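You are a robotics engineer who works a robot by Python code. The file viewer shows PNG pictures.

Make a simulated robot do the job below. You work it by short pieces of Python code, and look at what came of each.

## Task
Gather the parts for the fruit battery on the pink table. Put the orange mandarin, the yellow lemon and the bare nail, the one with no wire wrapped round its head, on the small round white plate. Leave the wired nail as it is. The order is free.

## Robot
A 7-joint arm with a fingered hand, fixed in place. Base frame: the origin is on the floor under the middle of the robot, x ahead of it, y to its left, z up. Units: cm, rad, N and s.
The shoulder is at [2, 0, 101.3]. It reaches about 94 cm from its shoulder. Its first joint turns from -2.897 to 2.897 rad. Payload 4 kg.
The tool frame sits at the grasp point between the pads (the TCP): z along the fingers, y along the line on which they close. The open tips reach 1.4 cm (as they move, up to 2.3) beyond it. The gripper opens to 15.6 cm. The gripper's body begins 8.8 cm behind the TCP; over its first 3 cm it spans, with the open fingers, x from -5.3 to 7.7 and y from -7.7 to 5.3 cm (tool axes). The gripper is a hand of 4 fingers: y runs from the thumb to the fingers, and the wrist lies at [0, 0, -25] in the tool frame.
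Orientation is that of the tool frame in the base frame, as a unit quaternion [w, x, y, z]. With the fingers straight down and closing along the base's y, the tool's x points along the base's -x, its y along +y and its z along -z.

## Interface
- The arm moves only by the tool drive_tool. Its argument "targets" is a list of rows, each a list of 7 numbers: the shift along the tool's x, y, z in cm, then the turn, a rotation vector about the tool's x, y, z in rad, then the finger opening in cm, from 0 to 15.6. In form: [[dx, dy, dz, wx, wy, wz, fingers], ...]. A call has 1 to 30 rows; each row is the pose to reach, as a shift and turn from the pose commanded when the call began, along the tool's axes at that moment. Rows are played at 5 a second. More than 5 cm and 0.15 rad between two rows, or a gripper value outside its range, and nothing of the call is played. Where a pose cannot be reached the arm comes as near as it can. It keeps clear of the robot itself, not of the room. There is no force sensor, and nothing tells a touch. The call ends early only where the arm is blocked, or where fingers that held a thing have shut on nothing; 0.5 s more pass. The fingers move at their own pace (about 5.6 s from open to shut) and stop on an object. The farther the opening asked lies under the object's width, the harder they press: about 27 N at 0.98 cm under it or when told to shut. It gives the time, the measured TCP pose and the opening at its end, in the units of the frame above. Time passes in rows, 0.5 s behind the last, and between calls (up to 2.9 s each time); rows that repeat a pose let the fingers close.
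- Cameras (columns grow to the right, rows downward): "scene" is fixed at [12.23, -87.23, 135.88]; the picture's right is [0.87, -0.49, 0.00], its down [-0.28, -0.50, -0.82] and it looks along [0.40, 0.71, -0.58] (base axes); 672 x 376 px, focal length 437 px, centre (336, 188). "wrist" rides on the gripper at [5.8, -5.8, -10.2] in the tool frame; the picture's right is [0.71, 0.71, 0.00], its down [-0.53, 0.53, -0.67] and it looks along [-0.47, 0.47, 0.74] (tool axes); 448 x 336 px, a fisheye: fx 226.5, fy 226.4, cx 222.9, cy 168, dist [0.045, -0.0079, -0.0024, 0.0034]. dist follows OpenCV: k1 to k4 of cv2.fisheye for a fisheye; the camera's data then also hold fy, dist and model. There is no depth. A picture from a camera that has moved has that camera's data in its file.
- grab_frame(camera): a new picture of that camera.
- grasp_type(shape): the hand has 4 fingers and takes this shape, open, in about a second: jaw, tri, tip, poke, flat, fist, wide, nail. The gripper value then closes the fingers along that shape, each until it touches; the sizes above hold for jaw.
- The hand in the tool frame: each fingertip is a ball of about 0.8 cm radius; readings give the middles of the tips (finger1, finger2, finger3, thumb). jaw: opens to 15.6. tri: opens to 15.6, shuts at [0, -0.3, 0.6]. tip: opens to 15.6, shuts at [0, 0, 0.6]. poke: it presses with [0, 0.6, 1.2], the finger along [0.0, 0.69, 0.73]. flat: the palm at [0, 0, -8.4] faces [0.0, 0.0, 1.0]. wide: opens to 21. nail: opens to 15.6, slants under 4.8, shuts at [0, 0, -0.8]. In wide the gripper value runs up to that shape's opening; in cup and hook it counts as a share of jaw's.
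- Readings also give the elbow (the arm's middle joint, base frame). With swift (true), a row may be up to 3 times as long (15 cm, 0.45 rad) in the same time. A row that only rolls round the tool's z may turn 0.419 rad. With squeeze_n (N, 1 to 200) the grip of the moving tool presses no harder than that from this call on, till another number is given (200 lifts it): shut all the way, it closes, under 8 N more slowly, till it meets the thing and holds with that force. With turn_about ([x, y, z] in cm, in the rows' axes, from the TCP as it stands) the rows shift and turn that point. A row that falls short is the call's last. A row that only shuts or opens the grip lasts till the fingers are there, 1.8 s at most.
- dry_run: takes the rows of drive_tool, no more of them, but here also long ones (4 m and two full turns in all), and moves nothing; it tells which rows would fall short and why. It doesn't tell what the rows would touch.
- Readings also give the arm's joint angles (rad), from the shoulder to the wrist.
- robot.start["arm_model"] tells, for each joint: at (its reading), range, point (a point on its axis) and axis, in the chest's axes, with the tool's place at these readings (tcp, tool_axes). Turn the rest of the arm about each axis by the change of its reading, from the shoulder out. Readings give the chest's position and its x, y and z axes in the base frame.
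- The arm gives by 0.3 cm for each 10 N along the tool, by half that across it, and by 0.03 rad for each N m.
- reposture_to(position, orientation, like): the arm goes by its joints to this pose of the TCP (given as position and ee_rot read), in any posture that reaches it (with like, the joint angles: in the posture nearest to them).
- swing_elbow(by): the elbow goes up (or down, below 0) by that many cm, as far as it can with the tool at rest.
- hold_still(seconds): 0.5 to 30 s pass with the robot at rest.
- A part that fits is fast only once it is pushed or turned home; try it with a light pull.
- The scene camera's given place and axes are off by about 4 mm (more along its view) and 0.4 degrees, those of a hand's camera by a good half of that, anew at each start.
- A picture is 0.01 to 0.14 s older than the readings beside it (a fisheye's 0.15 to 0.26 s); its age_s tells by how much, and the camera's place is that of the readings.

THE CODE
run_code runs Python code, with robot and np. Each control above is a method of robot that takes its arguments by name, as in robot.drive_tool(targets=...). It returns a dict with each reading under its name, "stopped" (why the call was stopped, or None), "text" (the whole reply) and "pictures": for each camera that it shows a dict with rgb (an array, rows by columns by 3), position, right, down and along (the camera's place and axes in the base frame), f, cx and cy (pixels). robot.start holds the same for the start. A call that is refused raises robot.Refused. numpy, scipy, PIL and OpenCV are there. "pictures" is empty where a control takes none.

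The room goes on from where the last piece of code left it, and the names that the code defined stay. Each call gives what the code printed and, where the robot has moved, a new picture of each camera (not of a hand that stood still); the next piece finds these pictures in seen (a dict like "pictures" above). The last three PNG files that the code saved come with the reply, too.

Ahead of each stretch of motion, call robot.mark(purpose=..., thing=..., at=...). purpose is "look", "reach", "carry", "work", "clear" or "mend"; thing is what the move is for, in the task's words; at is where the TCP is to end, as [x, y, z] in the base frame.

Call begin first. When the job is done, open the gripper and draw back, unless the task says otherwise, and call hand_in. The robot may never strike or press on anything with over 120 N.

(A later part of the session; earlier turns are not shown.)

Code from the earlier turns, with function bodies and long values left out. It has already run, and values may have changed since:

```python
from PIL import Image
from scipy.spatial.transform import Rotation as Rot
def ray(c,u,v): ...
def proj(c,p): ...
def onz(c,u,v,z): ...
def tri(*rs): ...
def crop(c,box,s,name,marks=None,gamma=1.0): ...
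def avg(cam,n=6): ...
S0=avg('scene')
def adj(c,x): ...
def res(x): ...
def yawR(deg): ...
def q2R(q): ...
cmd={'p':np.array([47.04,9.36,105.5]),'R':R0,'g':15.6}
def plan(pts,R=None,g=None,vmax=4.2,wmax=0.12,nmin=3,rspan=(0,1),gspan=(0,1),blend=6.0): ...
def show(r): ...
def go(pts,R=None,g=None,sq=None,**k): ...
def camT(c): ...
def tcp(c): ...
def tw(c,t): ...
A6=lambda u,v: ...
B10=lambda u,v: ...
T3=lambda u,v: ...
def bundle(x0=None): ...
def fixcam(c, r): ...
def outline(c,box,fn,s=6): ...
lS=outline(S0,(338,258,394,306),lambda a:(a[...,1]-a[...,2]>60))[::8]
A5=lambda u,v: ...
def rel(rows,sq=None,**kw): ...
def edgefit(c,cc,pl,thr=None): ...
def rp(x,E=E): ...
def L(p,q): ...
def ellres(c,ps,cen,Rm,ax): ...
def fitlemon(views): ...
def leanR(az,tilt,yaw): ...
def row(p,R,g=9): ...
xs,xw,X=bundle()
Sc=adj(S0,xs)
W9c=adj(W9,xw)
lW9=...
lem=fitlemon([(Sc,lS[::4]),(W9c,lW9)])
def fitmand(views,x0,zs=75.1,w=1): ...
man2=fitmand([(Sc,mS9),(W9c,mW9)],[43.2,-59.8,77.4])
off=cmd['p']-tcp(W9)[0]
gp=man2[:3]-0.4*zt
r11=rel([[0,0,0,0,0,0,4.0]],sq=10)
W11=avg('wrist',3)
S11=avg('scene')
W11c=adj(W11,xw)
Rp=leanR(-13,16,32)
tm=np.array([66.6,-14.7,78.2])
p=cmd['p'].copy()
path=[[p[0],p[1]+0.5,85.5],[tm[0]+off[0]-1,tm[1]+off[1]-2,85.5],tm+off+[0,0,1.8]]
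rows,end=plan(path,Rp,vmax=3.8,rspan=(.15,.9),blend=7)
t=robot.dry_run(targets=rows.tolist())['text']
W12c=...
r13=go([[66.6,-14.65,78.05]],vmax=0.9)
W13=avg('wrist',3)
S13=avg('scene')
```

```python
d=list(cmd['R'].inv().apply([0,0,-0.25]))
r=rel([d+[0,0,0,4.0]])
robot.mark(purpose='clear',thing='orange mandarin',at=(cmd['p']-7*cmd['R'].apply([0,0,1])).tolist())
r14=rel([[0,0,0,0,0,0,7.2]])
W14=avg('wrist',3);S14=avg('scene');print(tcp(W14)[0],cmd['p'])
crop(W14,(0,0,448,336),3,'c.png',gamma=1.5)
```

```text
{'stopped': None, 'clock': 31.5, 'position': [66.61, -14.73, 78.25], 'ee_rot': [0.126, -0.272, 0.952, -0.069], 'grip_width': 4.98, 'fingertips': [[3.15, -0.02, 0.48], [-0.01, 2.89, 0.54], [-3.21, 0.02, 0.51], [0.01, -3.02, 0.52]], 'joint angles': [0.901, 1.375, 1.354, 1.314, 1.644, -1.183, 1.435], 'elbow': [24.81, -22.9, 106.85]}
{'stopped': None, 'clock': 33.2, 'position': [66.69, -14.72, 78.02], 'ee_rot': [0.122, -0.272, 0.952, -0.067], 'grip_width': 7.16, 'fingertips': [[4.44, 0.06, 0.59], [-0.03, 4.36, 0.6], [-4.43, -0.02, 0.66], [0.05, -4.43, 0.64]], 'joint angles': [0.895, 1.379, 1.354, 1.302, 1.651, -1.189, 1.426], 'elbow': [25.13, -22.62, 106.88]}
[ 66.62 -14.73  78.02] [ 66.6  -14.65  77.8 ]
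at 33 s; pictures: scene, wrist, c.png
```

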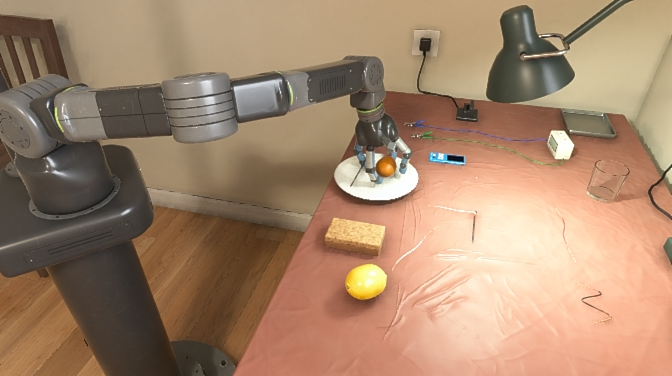

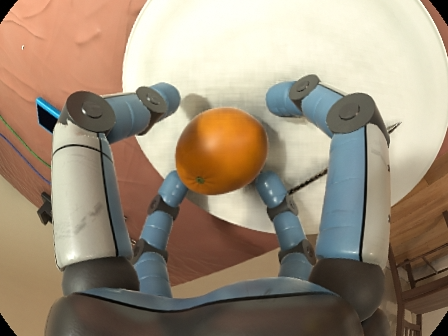

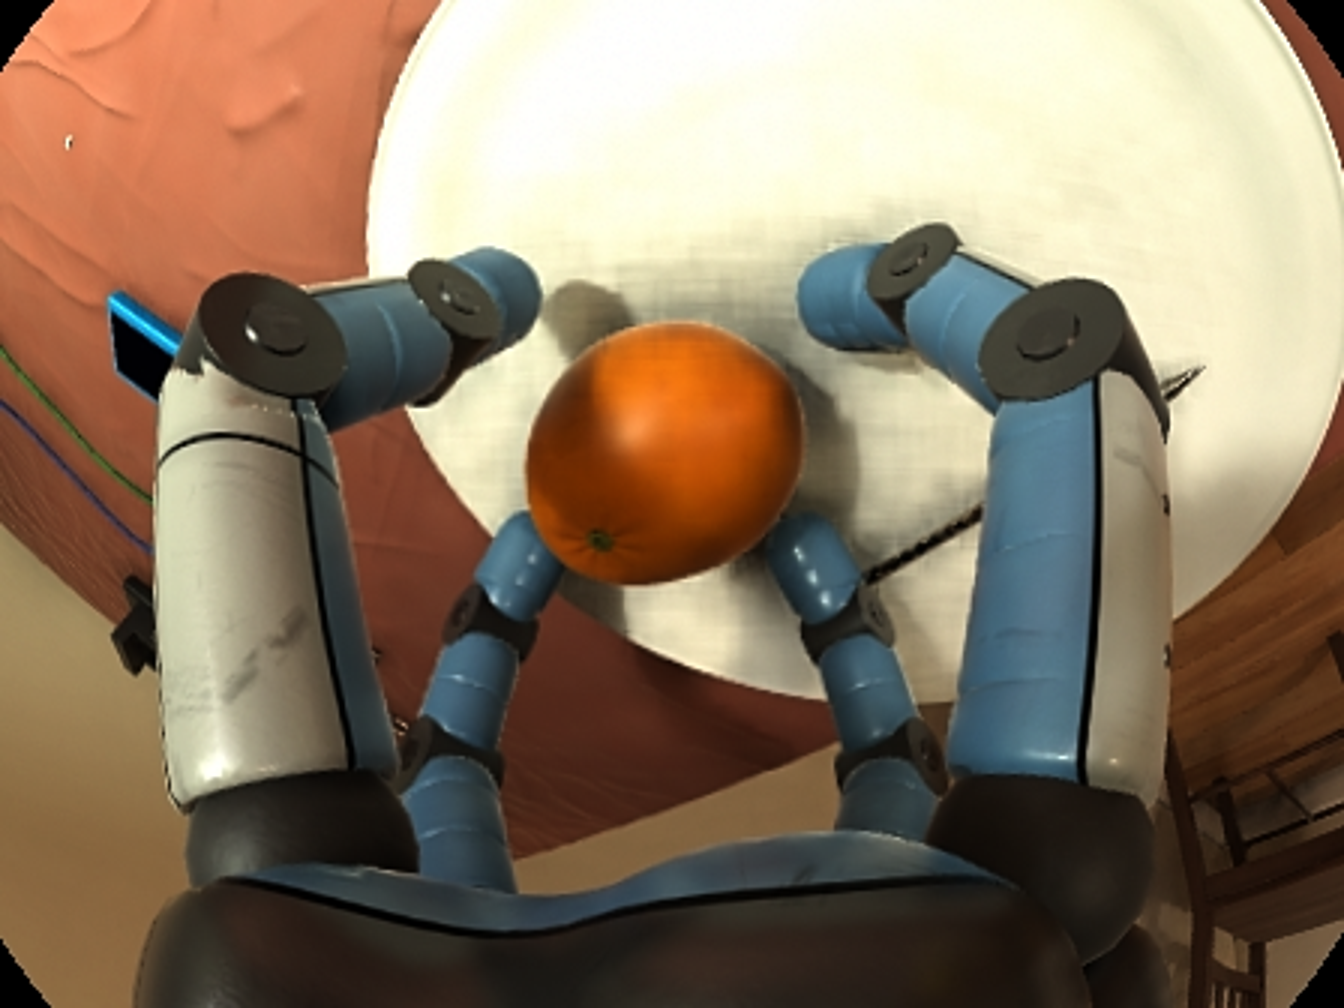

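```python
manP=np.array([66.7,-14.75,77.9])
Rl=yawR(36);zt=cmd['R'].apply([0,0,1]);off=np.array([0.07,0.12,-0.05])
gl=lem[:3]+[0,0,0.3]
path=[cmd['p']-10.5*zt,gl+off+[1,1,9],gl+off+[0,0,6.3]]
kw=dict(g=9.2,vmax=3.8,rspan=(.2,.9),gspan=(.15,.6),blend=5.5)
rows,end=plan(path,Rl,**kw)
def clear(rows,cen,rad):
    out=[]
    for rw in rows:
        pp=cmd['p']+cmd['R'].apply(rw[:3]);RR=cmd['R']*Rot.from_rotvec(rw[3:6]);q=rw[6]/2+.8
        out.append(min(np.linalg.norm(pp+RR.apply(t)-cen) for t in [[q,0,.6],[0,q,.6],[-q,0,.6],[0,-q,.6]])-0.8-rad)
    return np.array(out)
cl=clear(rows,manP,2.7);print(cl,clear(rows,lem[:3],3.3))
t=robot.dry_run(targets=rows.tolist())['text'];print(len(rows),t)
if t.startswith('every') and cl.min()>0.5:
    robot.mark(purpose='reach',thing='yellow lemon',at=gl.tolist())
    r15=go(path,Rl,**kw)
    W15=avg('wrist',3);S15=avg('scene');W15['position']=fixcam(W15,r15)['position'];W15c=adj(W15,xw);print(tcp(W15)[0],cmd['p'])
    crop(W15,(0,0,448,336),3,'c.png',[proj(W15c,lem[:3])])
    crop(S15,(300,130,440,320),6,'b.png',lS[::4])
```

```text
[ 0.75  1.32  3.53  5.81  6.78  7.75  9.64 12.13 14.99 18.18 21.53 24.91
 27.7  28.96 29.18] [29.27 29.04 28.79 27.4  24.18 20.5  16.9  13.43 10.19  7.46  5.45  4.62
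  4.58  4.16  3.85]
15 every row is in reach
fingertips at the last pose, as now bent (base frame): [[39.1, -46.0, 83.9], [40.1, -39.9, 83.9], [46.2, -40.8, 83.8], [45.3, -47.0, 83.9]]
{'stopped': None, 'clock': 36.7, 'position': [42.62, -43.51, 84.57], 'ee_rot': [0.001, -0.308, 0.951, -0.001], 'grip_width': 9.16, 'fingertips': [[5.41, -0.02, 0.62], [-0.02, 5.42, 0.57], [-5.39, 0.0, 0.6], [0.01, -5.42, 0.63]], 'joint angles': [1.492, 1.306, 1.459, 1.267, 1.857, -1.545, 0.702], 'elbow': [8.09, -31.12, 109.49]}
[ 42.73 -43.47  84.61] [ 42.66 -43.32  84.49]
at 37 s; pictures: scene, wrist, c.png, b.png
```

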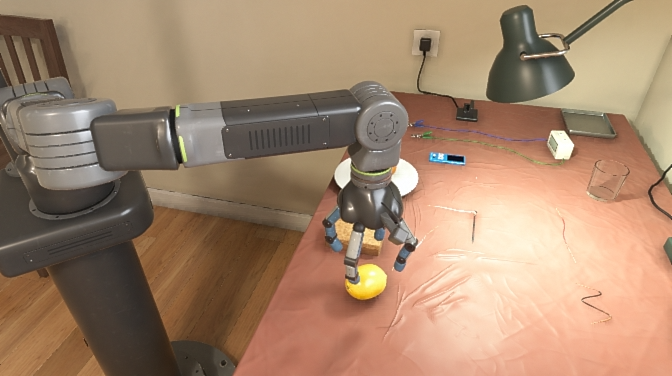

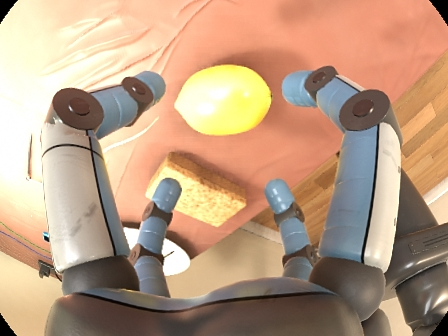

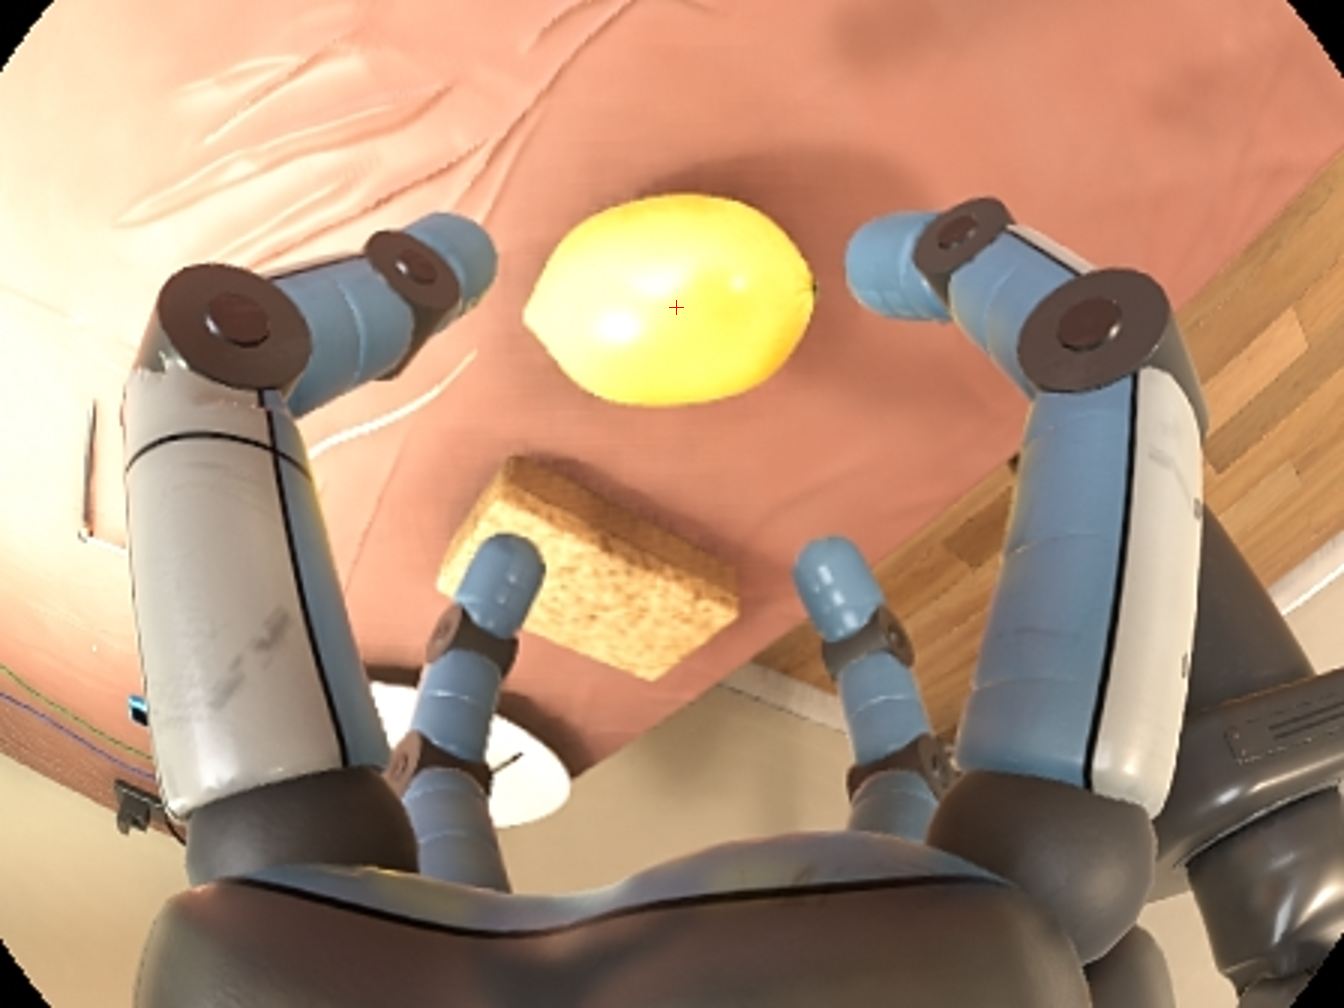

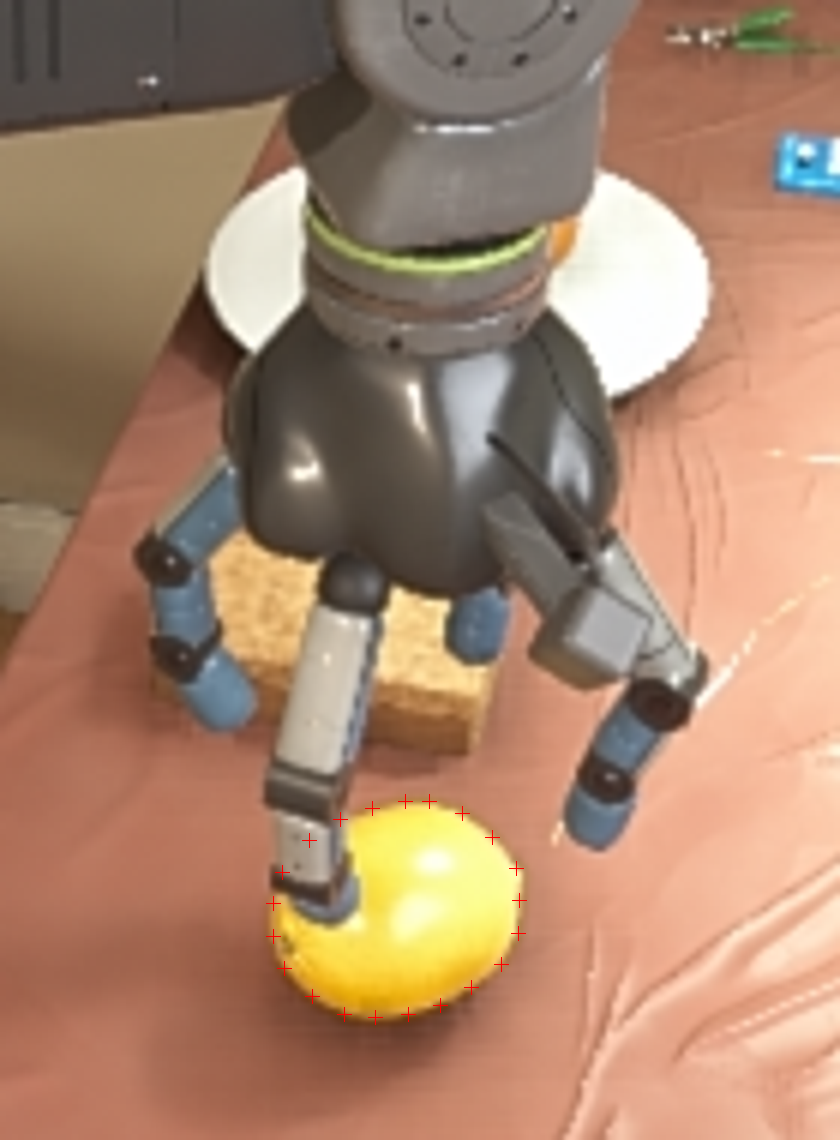

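```python
lW=outline(W15,(165,55,282,145),lambda a:(a[...,1]-a[...,2]>60))[::25]
lem=fitlemon([(Sc,lS[::3]),(W9c,lW9),(W15c,lW)])
gl=np.array([lem[0],lem[1],78.15]);off=np.array([0.03,0.14,-0.05])
yl=np.degrees(lem[5])+45;print(gl,yl)
r16=go([gl+off],yawR(yl),g=8.8,vmax=2.2,rspan=(0,.7))
W16=avg('wrist',3);S16=avg('scene');W16['position']=fixcam(W16,r16)['position'];W16c=adj(W16,xw);print(tcp(W16)[0],cmd['p'])
crop(W16,(0,0,448,336),3,'c.png',[proj(W16c,lem[:3])])
crop(S16,(300,130,440,320),6,'b.png',lS[::4])
```

```text
lemon [ 42.44 -43.68  78.19   3.61   2.88  -0.1 ] -6.0077774852617365 0.7020318834810616
[ 42.44 -43.68  78.15] 38.992222514738266
{'stopped': None, 'clock': 37.9, 'position': [42.59, -43.65, 78.1], 'ee_rot': [0.0, -0.334, 0.943, 0.001], 'grip_width': 8.7, 'fingertips': [[5.22, -0.04, 0.67], [0.06, 5.02, 0.62], [-5.26, 0.0, 0.67], [-0.02, -5.19, 0.54]], 'joint angles': [1.491, 1.382, 1.384, 1.29, 1.806, -1.447, 0.656], 'elbow': [8.39, -32.02, 106.71]}
[ 42.62 -43.59  78.1 ] [ 42.47 -43.54  78.1 ]
at 38 s; pictures: scene, wrist, c.png, b.png
```

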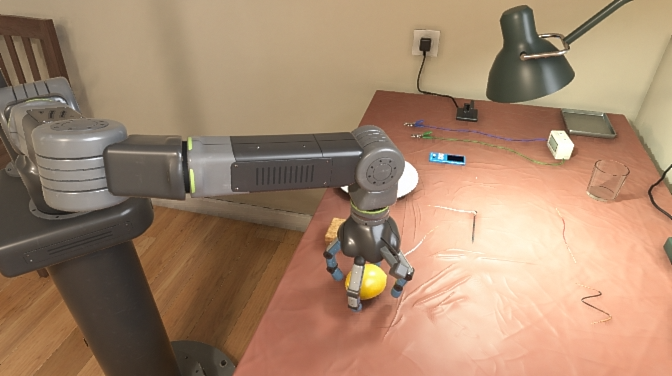

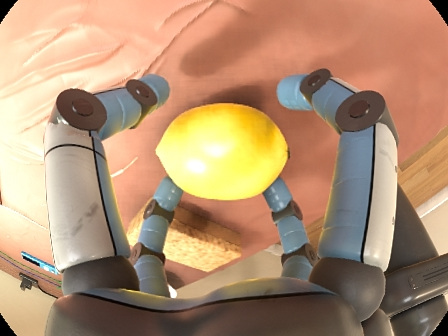

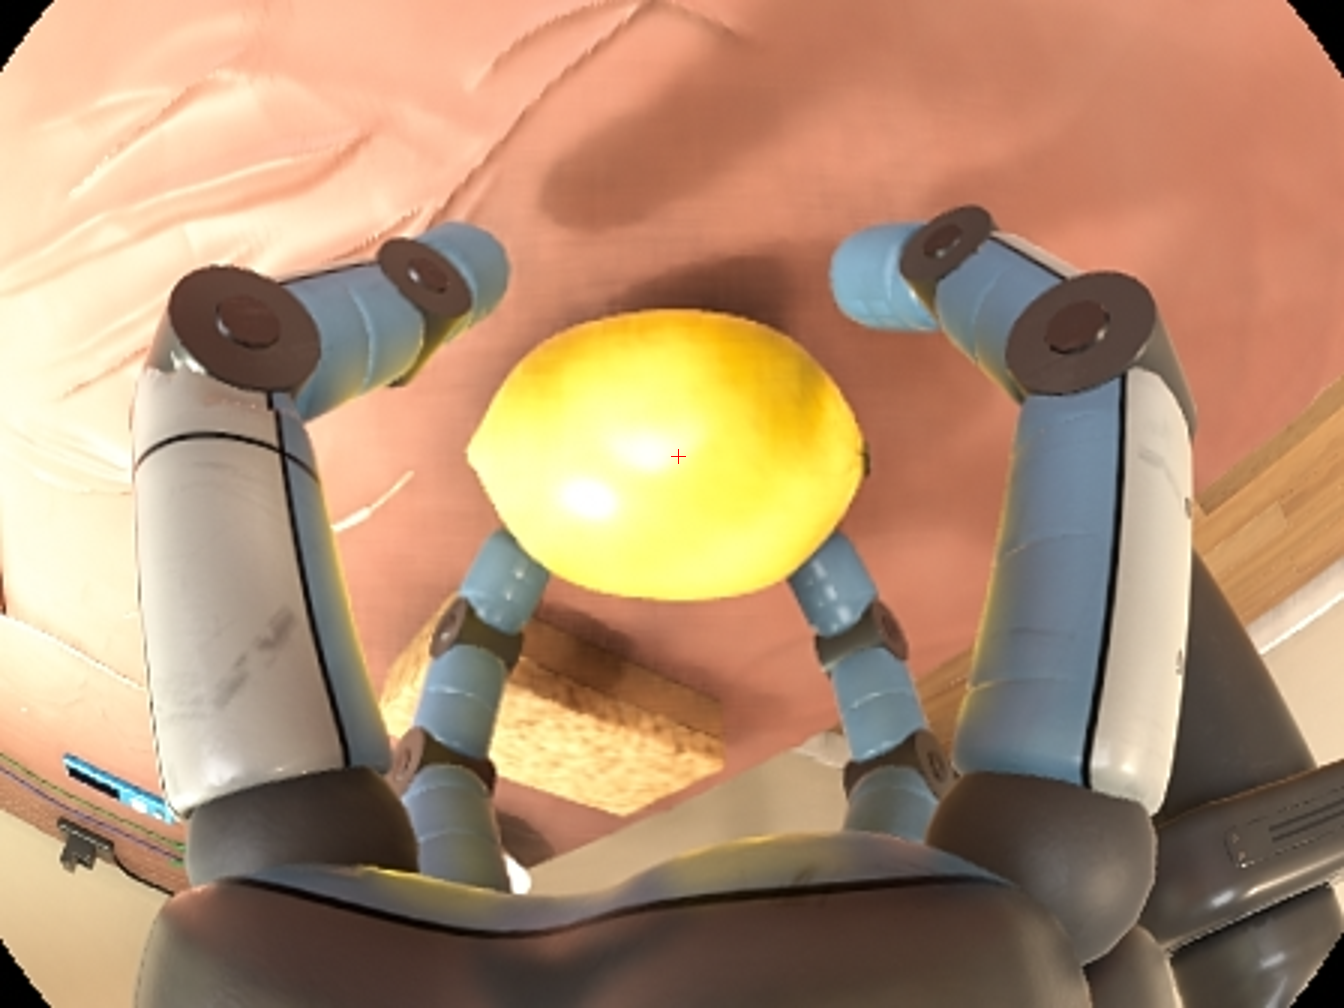

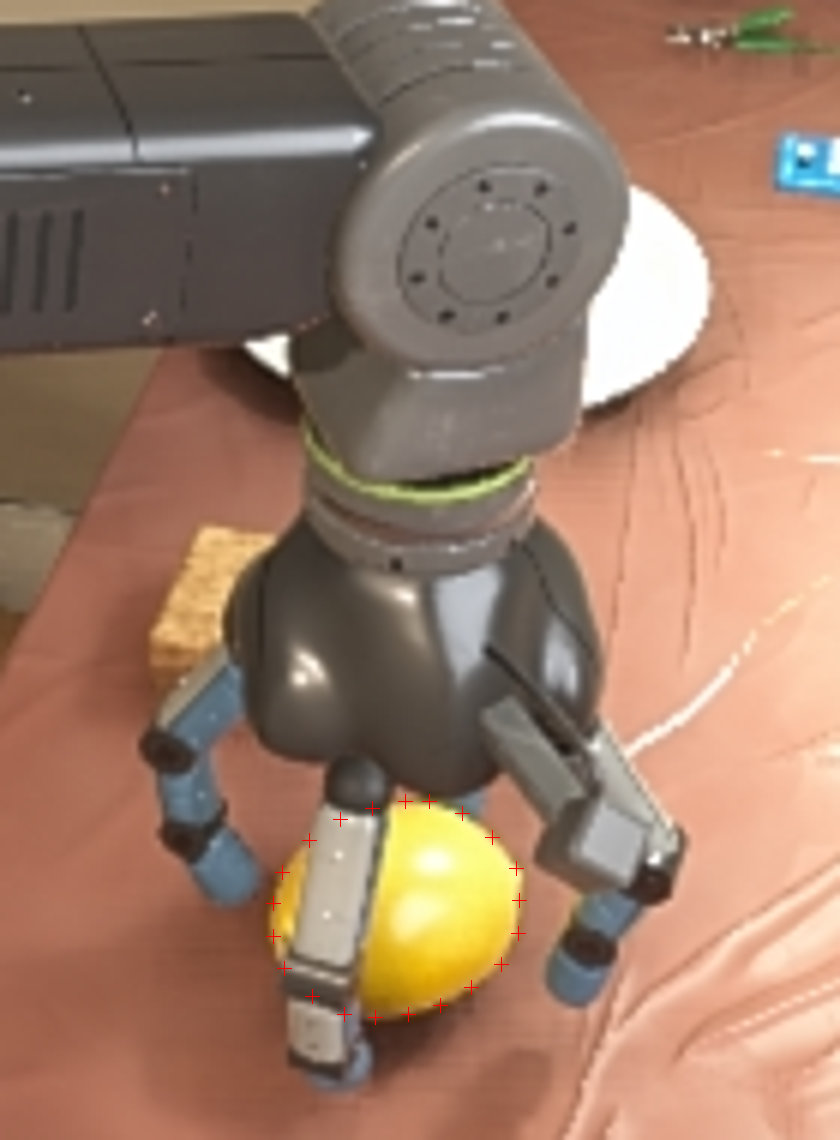

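```python
r17=rel([[0,0,0,0,0,0,4.8]],sq=12)
W17=avg('wrist',3)
tl=np.array([60.9,-18.0,78.6]);Rq=yawR(-16)
p=cmd['p'].copy()
path=[[p[0],p[1],85.5],[tl[0]+off[0]-1,tl[1]+off[1]-1.2,85.5],tl+off+[0,0,4]]
kw=dict(vmax=3.5,rspan=(.12,.95),blend=5.5)
rows,end=plan(path,Rq,**kw)
t=robot.dry_run(targets=rows.tolist())['text'];print(len(rows),t)
print(np.array([cmd['p']+cmd['R'].apply(rw[:3]) for rw in rows]))
if t.startswith('every') and 5.5<r17['grip_width']<7:
    robot.mark(purpose='carry',thing='yellow lemon',at=tl.tolist())
    r18=go(path,Rq,**kw)
    W18=avg('wrist',3);S18=avg('scene');W18['position']=fixcam(W18,r18)['position'];W18c=adj(W18,xw);print(tcp(W18)[0],cmd['p'])
    crop(W18,(0,0,448,336),3,'c.png',[proj(W18c,manP)],gamma=1.3)
    crop(S18,(310,110,440,215),9,'b.png',[proj(Sc,manP)])
```

```text
{'stopped': None, 'clock': 39.2, 'position': [42.61, -43.66, 78.07], 'ee_rot': [0.0, -0.334, 0.943, 0.001], 'grip_width': 6.1, 'fingertips': [[3.83, 0.06, 0.6], [0.04, 3.6, 0.56], [-3.75, 0.02, 0.59], [0.04, -3.49, 0.51]], 'joint angles': [1.491, 1.382, 1.384, 1.29, 1.806, -1.447, 0.656], 'elbow': [8.39, -32.02, 106.71]}
14 every row is in reach
fingertips at the last pose, as now bent (base frame): [[57.3, -16.9, 82.0], [61.9, -14.5, 82.1], [64.6, -19.0, 82.0], [60.0, -21.3, 82.1]]
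[[ 42.47 -43.54  78.84]
 [ 42.48 -43.52  80.89]
 [ 43.01 -42.79  83.69]
 [ 44.63 -40.52  85.33]
 [ 46.55 -37.82  85.5 ]
 [ 48.49 -35.1   85.5 ]
 [ 50.42 -32.39  85.5 ]
 [ 52.35 -29.68  85.5 ]
 [ 54.29 -26.97  85.5 ]
 [ 56.22 -24.26  85.5 ]
 [ 58.15 -21.57  85.37]
 [ 59.84 -19.25  84.62]
 [ 60.71 -18.12  83.2 ]
 [ 60.93 -17.86  82.55]]
{'stopped': None, 'clock': 42.6, 'position': [60.84, -17.95, 82.6], 'ee_rot': [0.001, 0.138, 0.99, 0.0], 'grip_width': 6.12, 'fingertips': [[3.83, 0.06, 0.6], [0.04, 3.6, 0.56], [-3.85, -0.1, 0.57], [0.04, -3.49, 0.51]], 'joint angles': [0.894, 1.283, 1.333, 1.159, 1.929, -1.477, 2.063], 'elbow': [24.56, -22.43, 110.0]}
[ 60.8  -18.02  82.6 ] [ 60.93 -17.86  82.55]
at 43 s; pictures: scene, wrist, c.png, b.png
```

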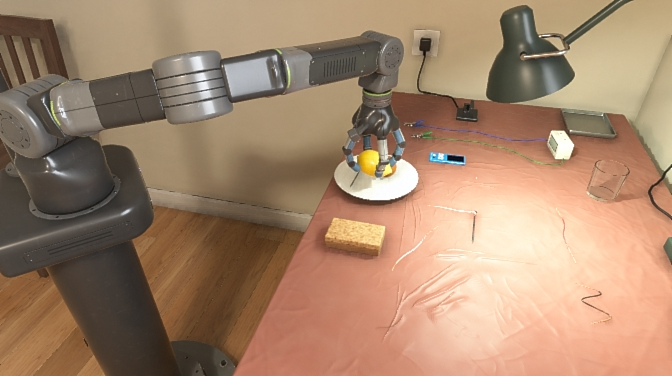

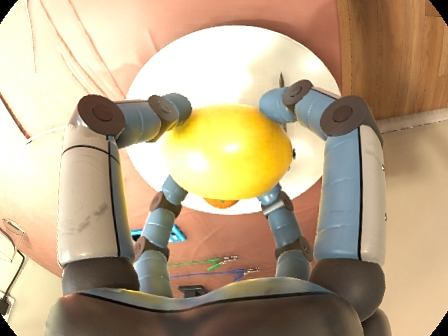

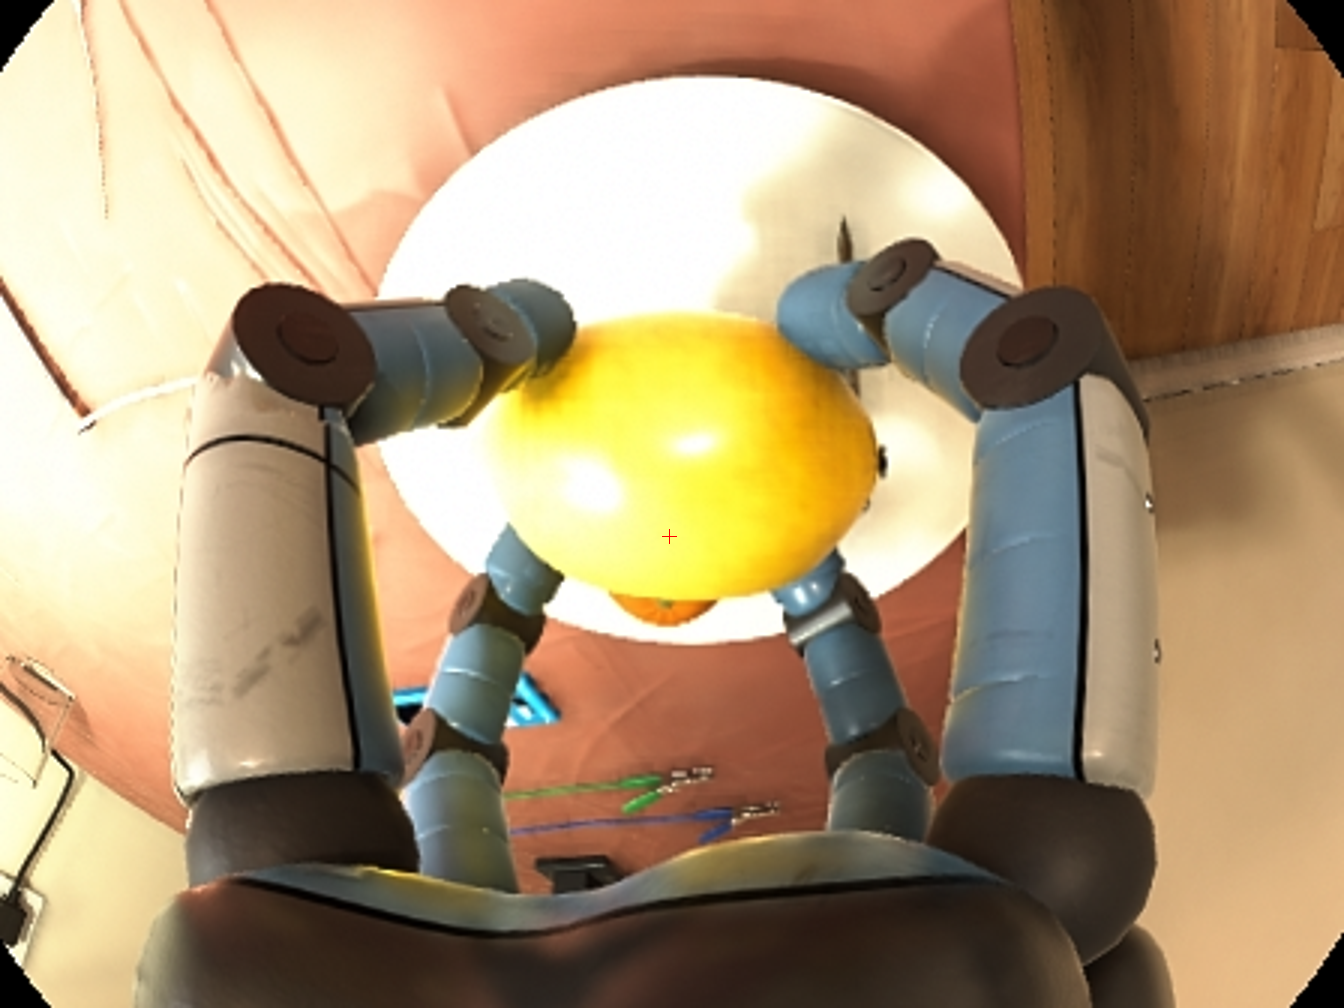

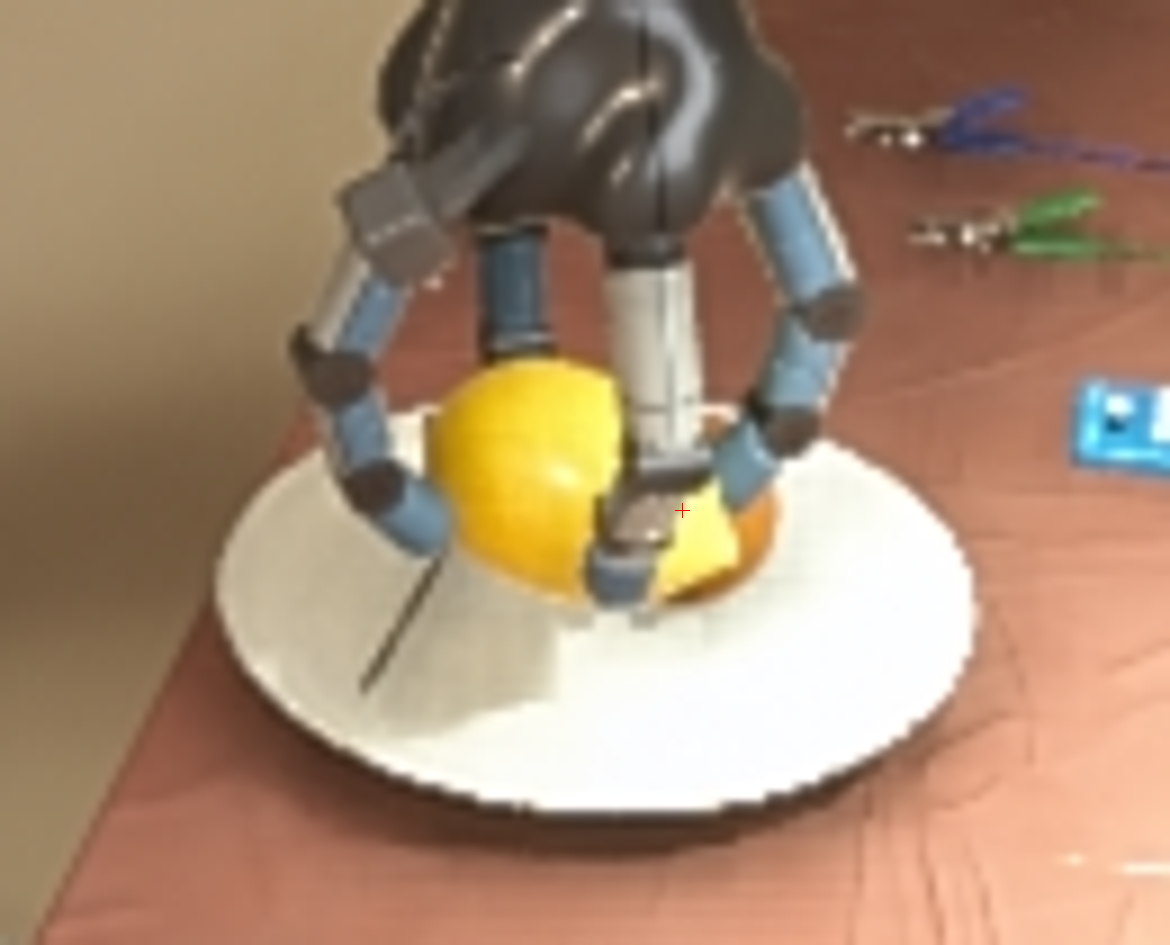

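```python
r19=go([[61.1,-17.85,78.45]],vmax=1.3)
print(cmd['p'])
W19=avg('wrist',3);print(tcp(W19)[0])
robot.mark(purpose='clear',thing='yellow lemon',at=[52,-13,96])
r20=rel([[0,0,0,0,0,0,8.2]])
W20=avg('wrist',3);S20=avg('scene');print(tcp(W20)[0])
crop(W20,(0,0,448,336),3,'c.png',gamma=1.3)
crop(S20,(310,110,440,215),9,'b.png',[proj(Sc,manP)])
```

```text
{'stopped': None, 'clock': 43.8, 'position': [61.24, -17.89, 78.5], 'ee_rot': [0.001, 0.138, 0.99, 0.0], 'grip_width': 6.12, 'fingertips': [[3.83, 0.06, 0.6], [0.04, 3.6, 0.56], [-3.85, -0.1, 0.57], [0.04, -3.49, 0.51]], 'joint angles': [0.881, 1.333, 1.29, 1.159, 1.902, -1.415, 2.066], 'elbow': [25.22, -22.45, 107.99]}
[ 61.1  -17.85  78.45]
[ 61.09 -17.91  78.71]
{'stopped': None, 'clock': 45.2, 'position': [61.24, -17.9, 78.45], 'ee_rot': [0.001, 0.138, 0.99, 0.0], 'grip_width': 8.17, 'fingertips': [[4.91, -0.03, 0.63], [0.05, 4.93, 0.57], [-4.92, 0.02, 0.58], [0.05, -4.87, 0.58]], 'joint angles': [0.881, 1.333, 1.288, 1.159, 1.901, -1.415, 2.066], 'elbow': [25.22, -22.45, 107.99]}
[ 61.01 -17.93  78.68]
at 45 s; pictures: scene, wrist, c.png, b.png
```

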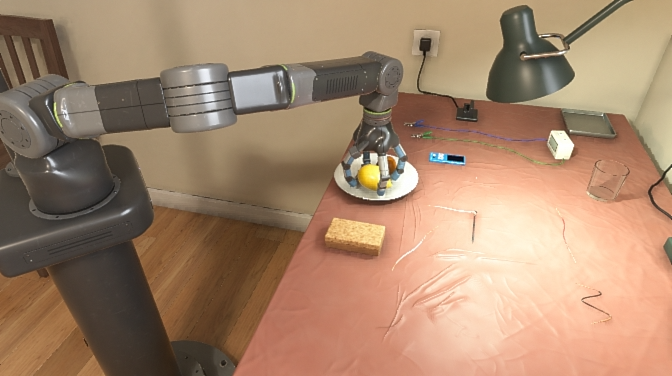

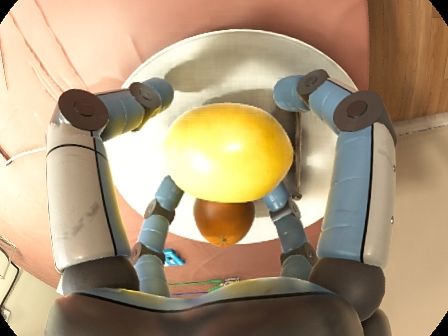

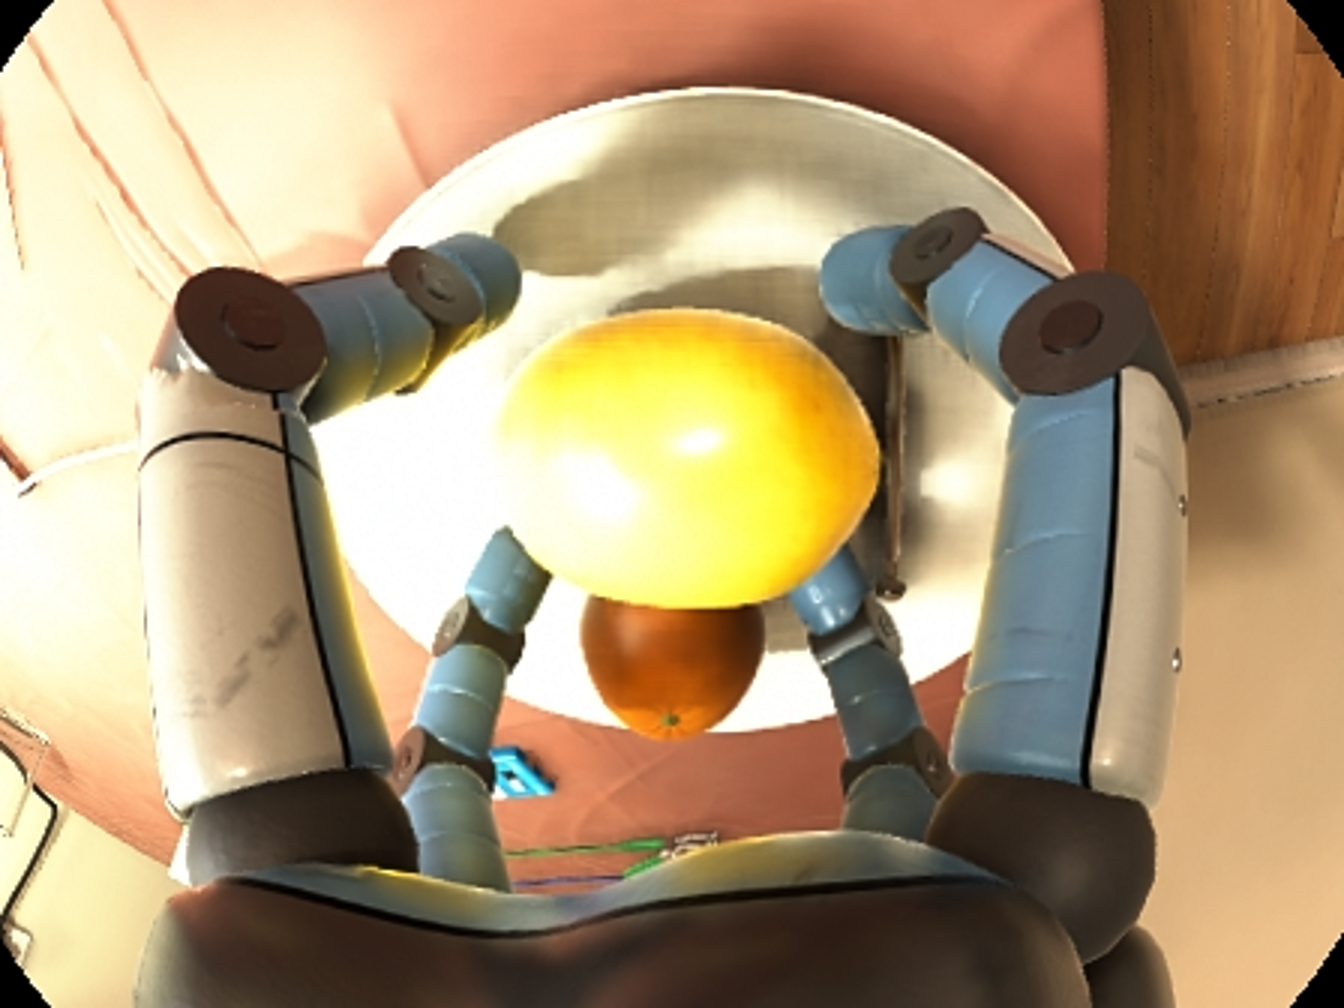

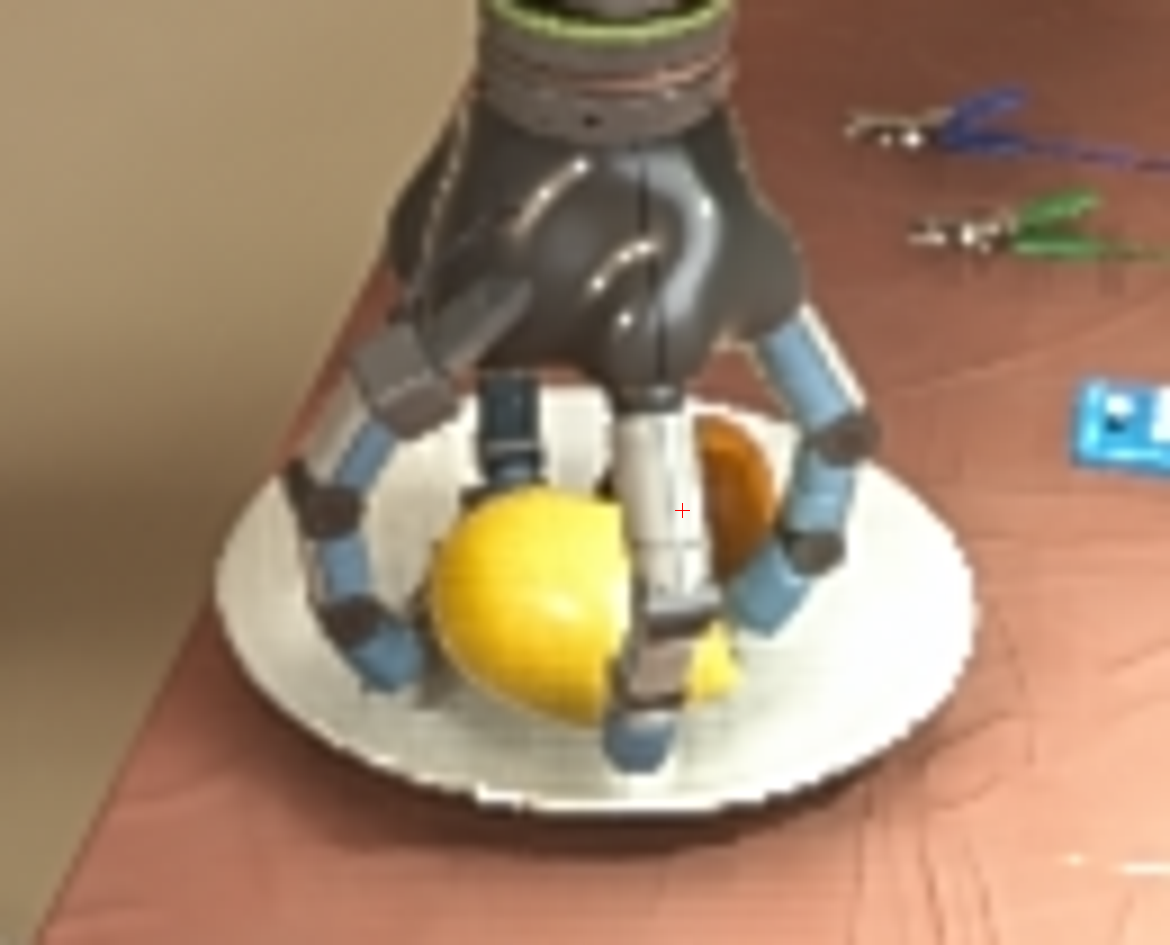

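```python
p=cmd['p'].copy()
robot.mark(purpose='clear',thing='yellow lemon',at=[55,-19,96])
r21=go([[p[0],p[1],90],[55,-19,96]],g=15.6,vmax=2.6,gspan=(0.3,0.7),blend=5)
W21=avg('wrist',3);S21=avg('scene')
crop(W21,(100,20,350,200),5,'c.png',gamma=1.3)
crop(S21,(310,110,440,215),9,'b.png')
Image.fromarray(np.vstack([S0['rgb'][70:,230:],S21['rgb'][70:,230:]])).resize((442*3,612*3),Image.LANCZOS).save('a.png')
```

```text
{'stopped': None, 'clock': 47.7, 'position': [55.1, -19.11, 95.99], 'ee_rot': [0.002, 0.138, 0.99, -0.001], 'grip_width': 15.46, 'fingertips': [[8.62, 0.0, 0.53], [0.04, 8.59, 0.77], [-8.66, 0.03, 0.62], [0.02, -8.71, 0.6]], 'joint angles': [1.075, 1.08, 1.508, 1.288, 2.056, -1.646, 2.063], 'elbow': [18.85, -23.69, 116.47]}
at 48 s; pictures: scene, wrist, c.png, b.png, a.png
```

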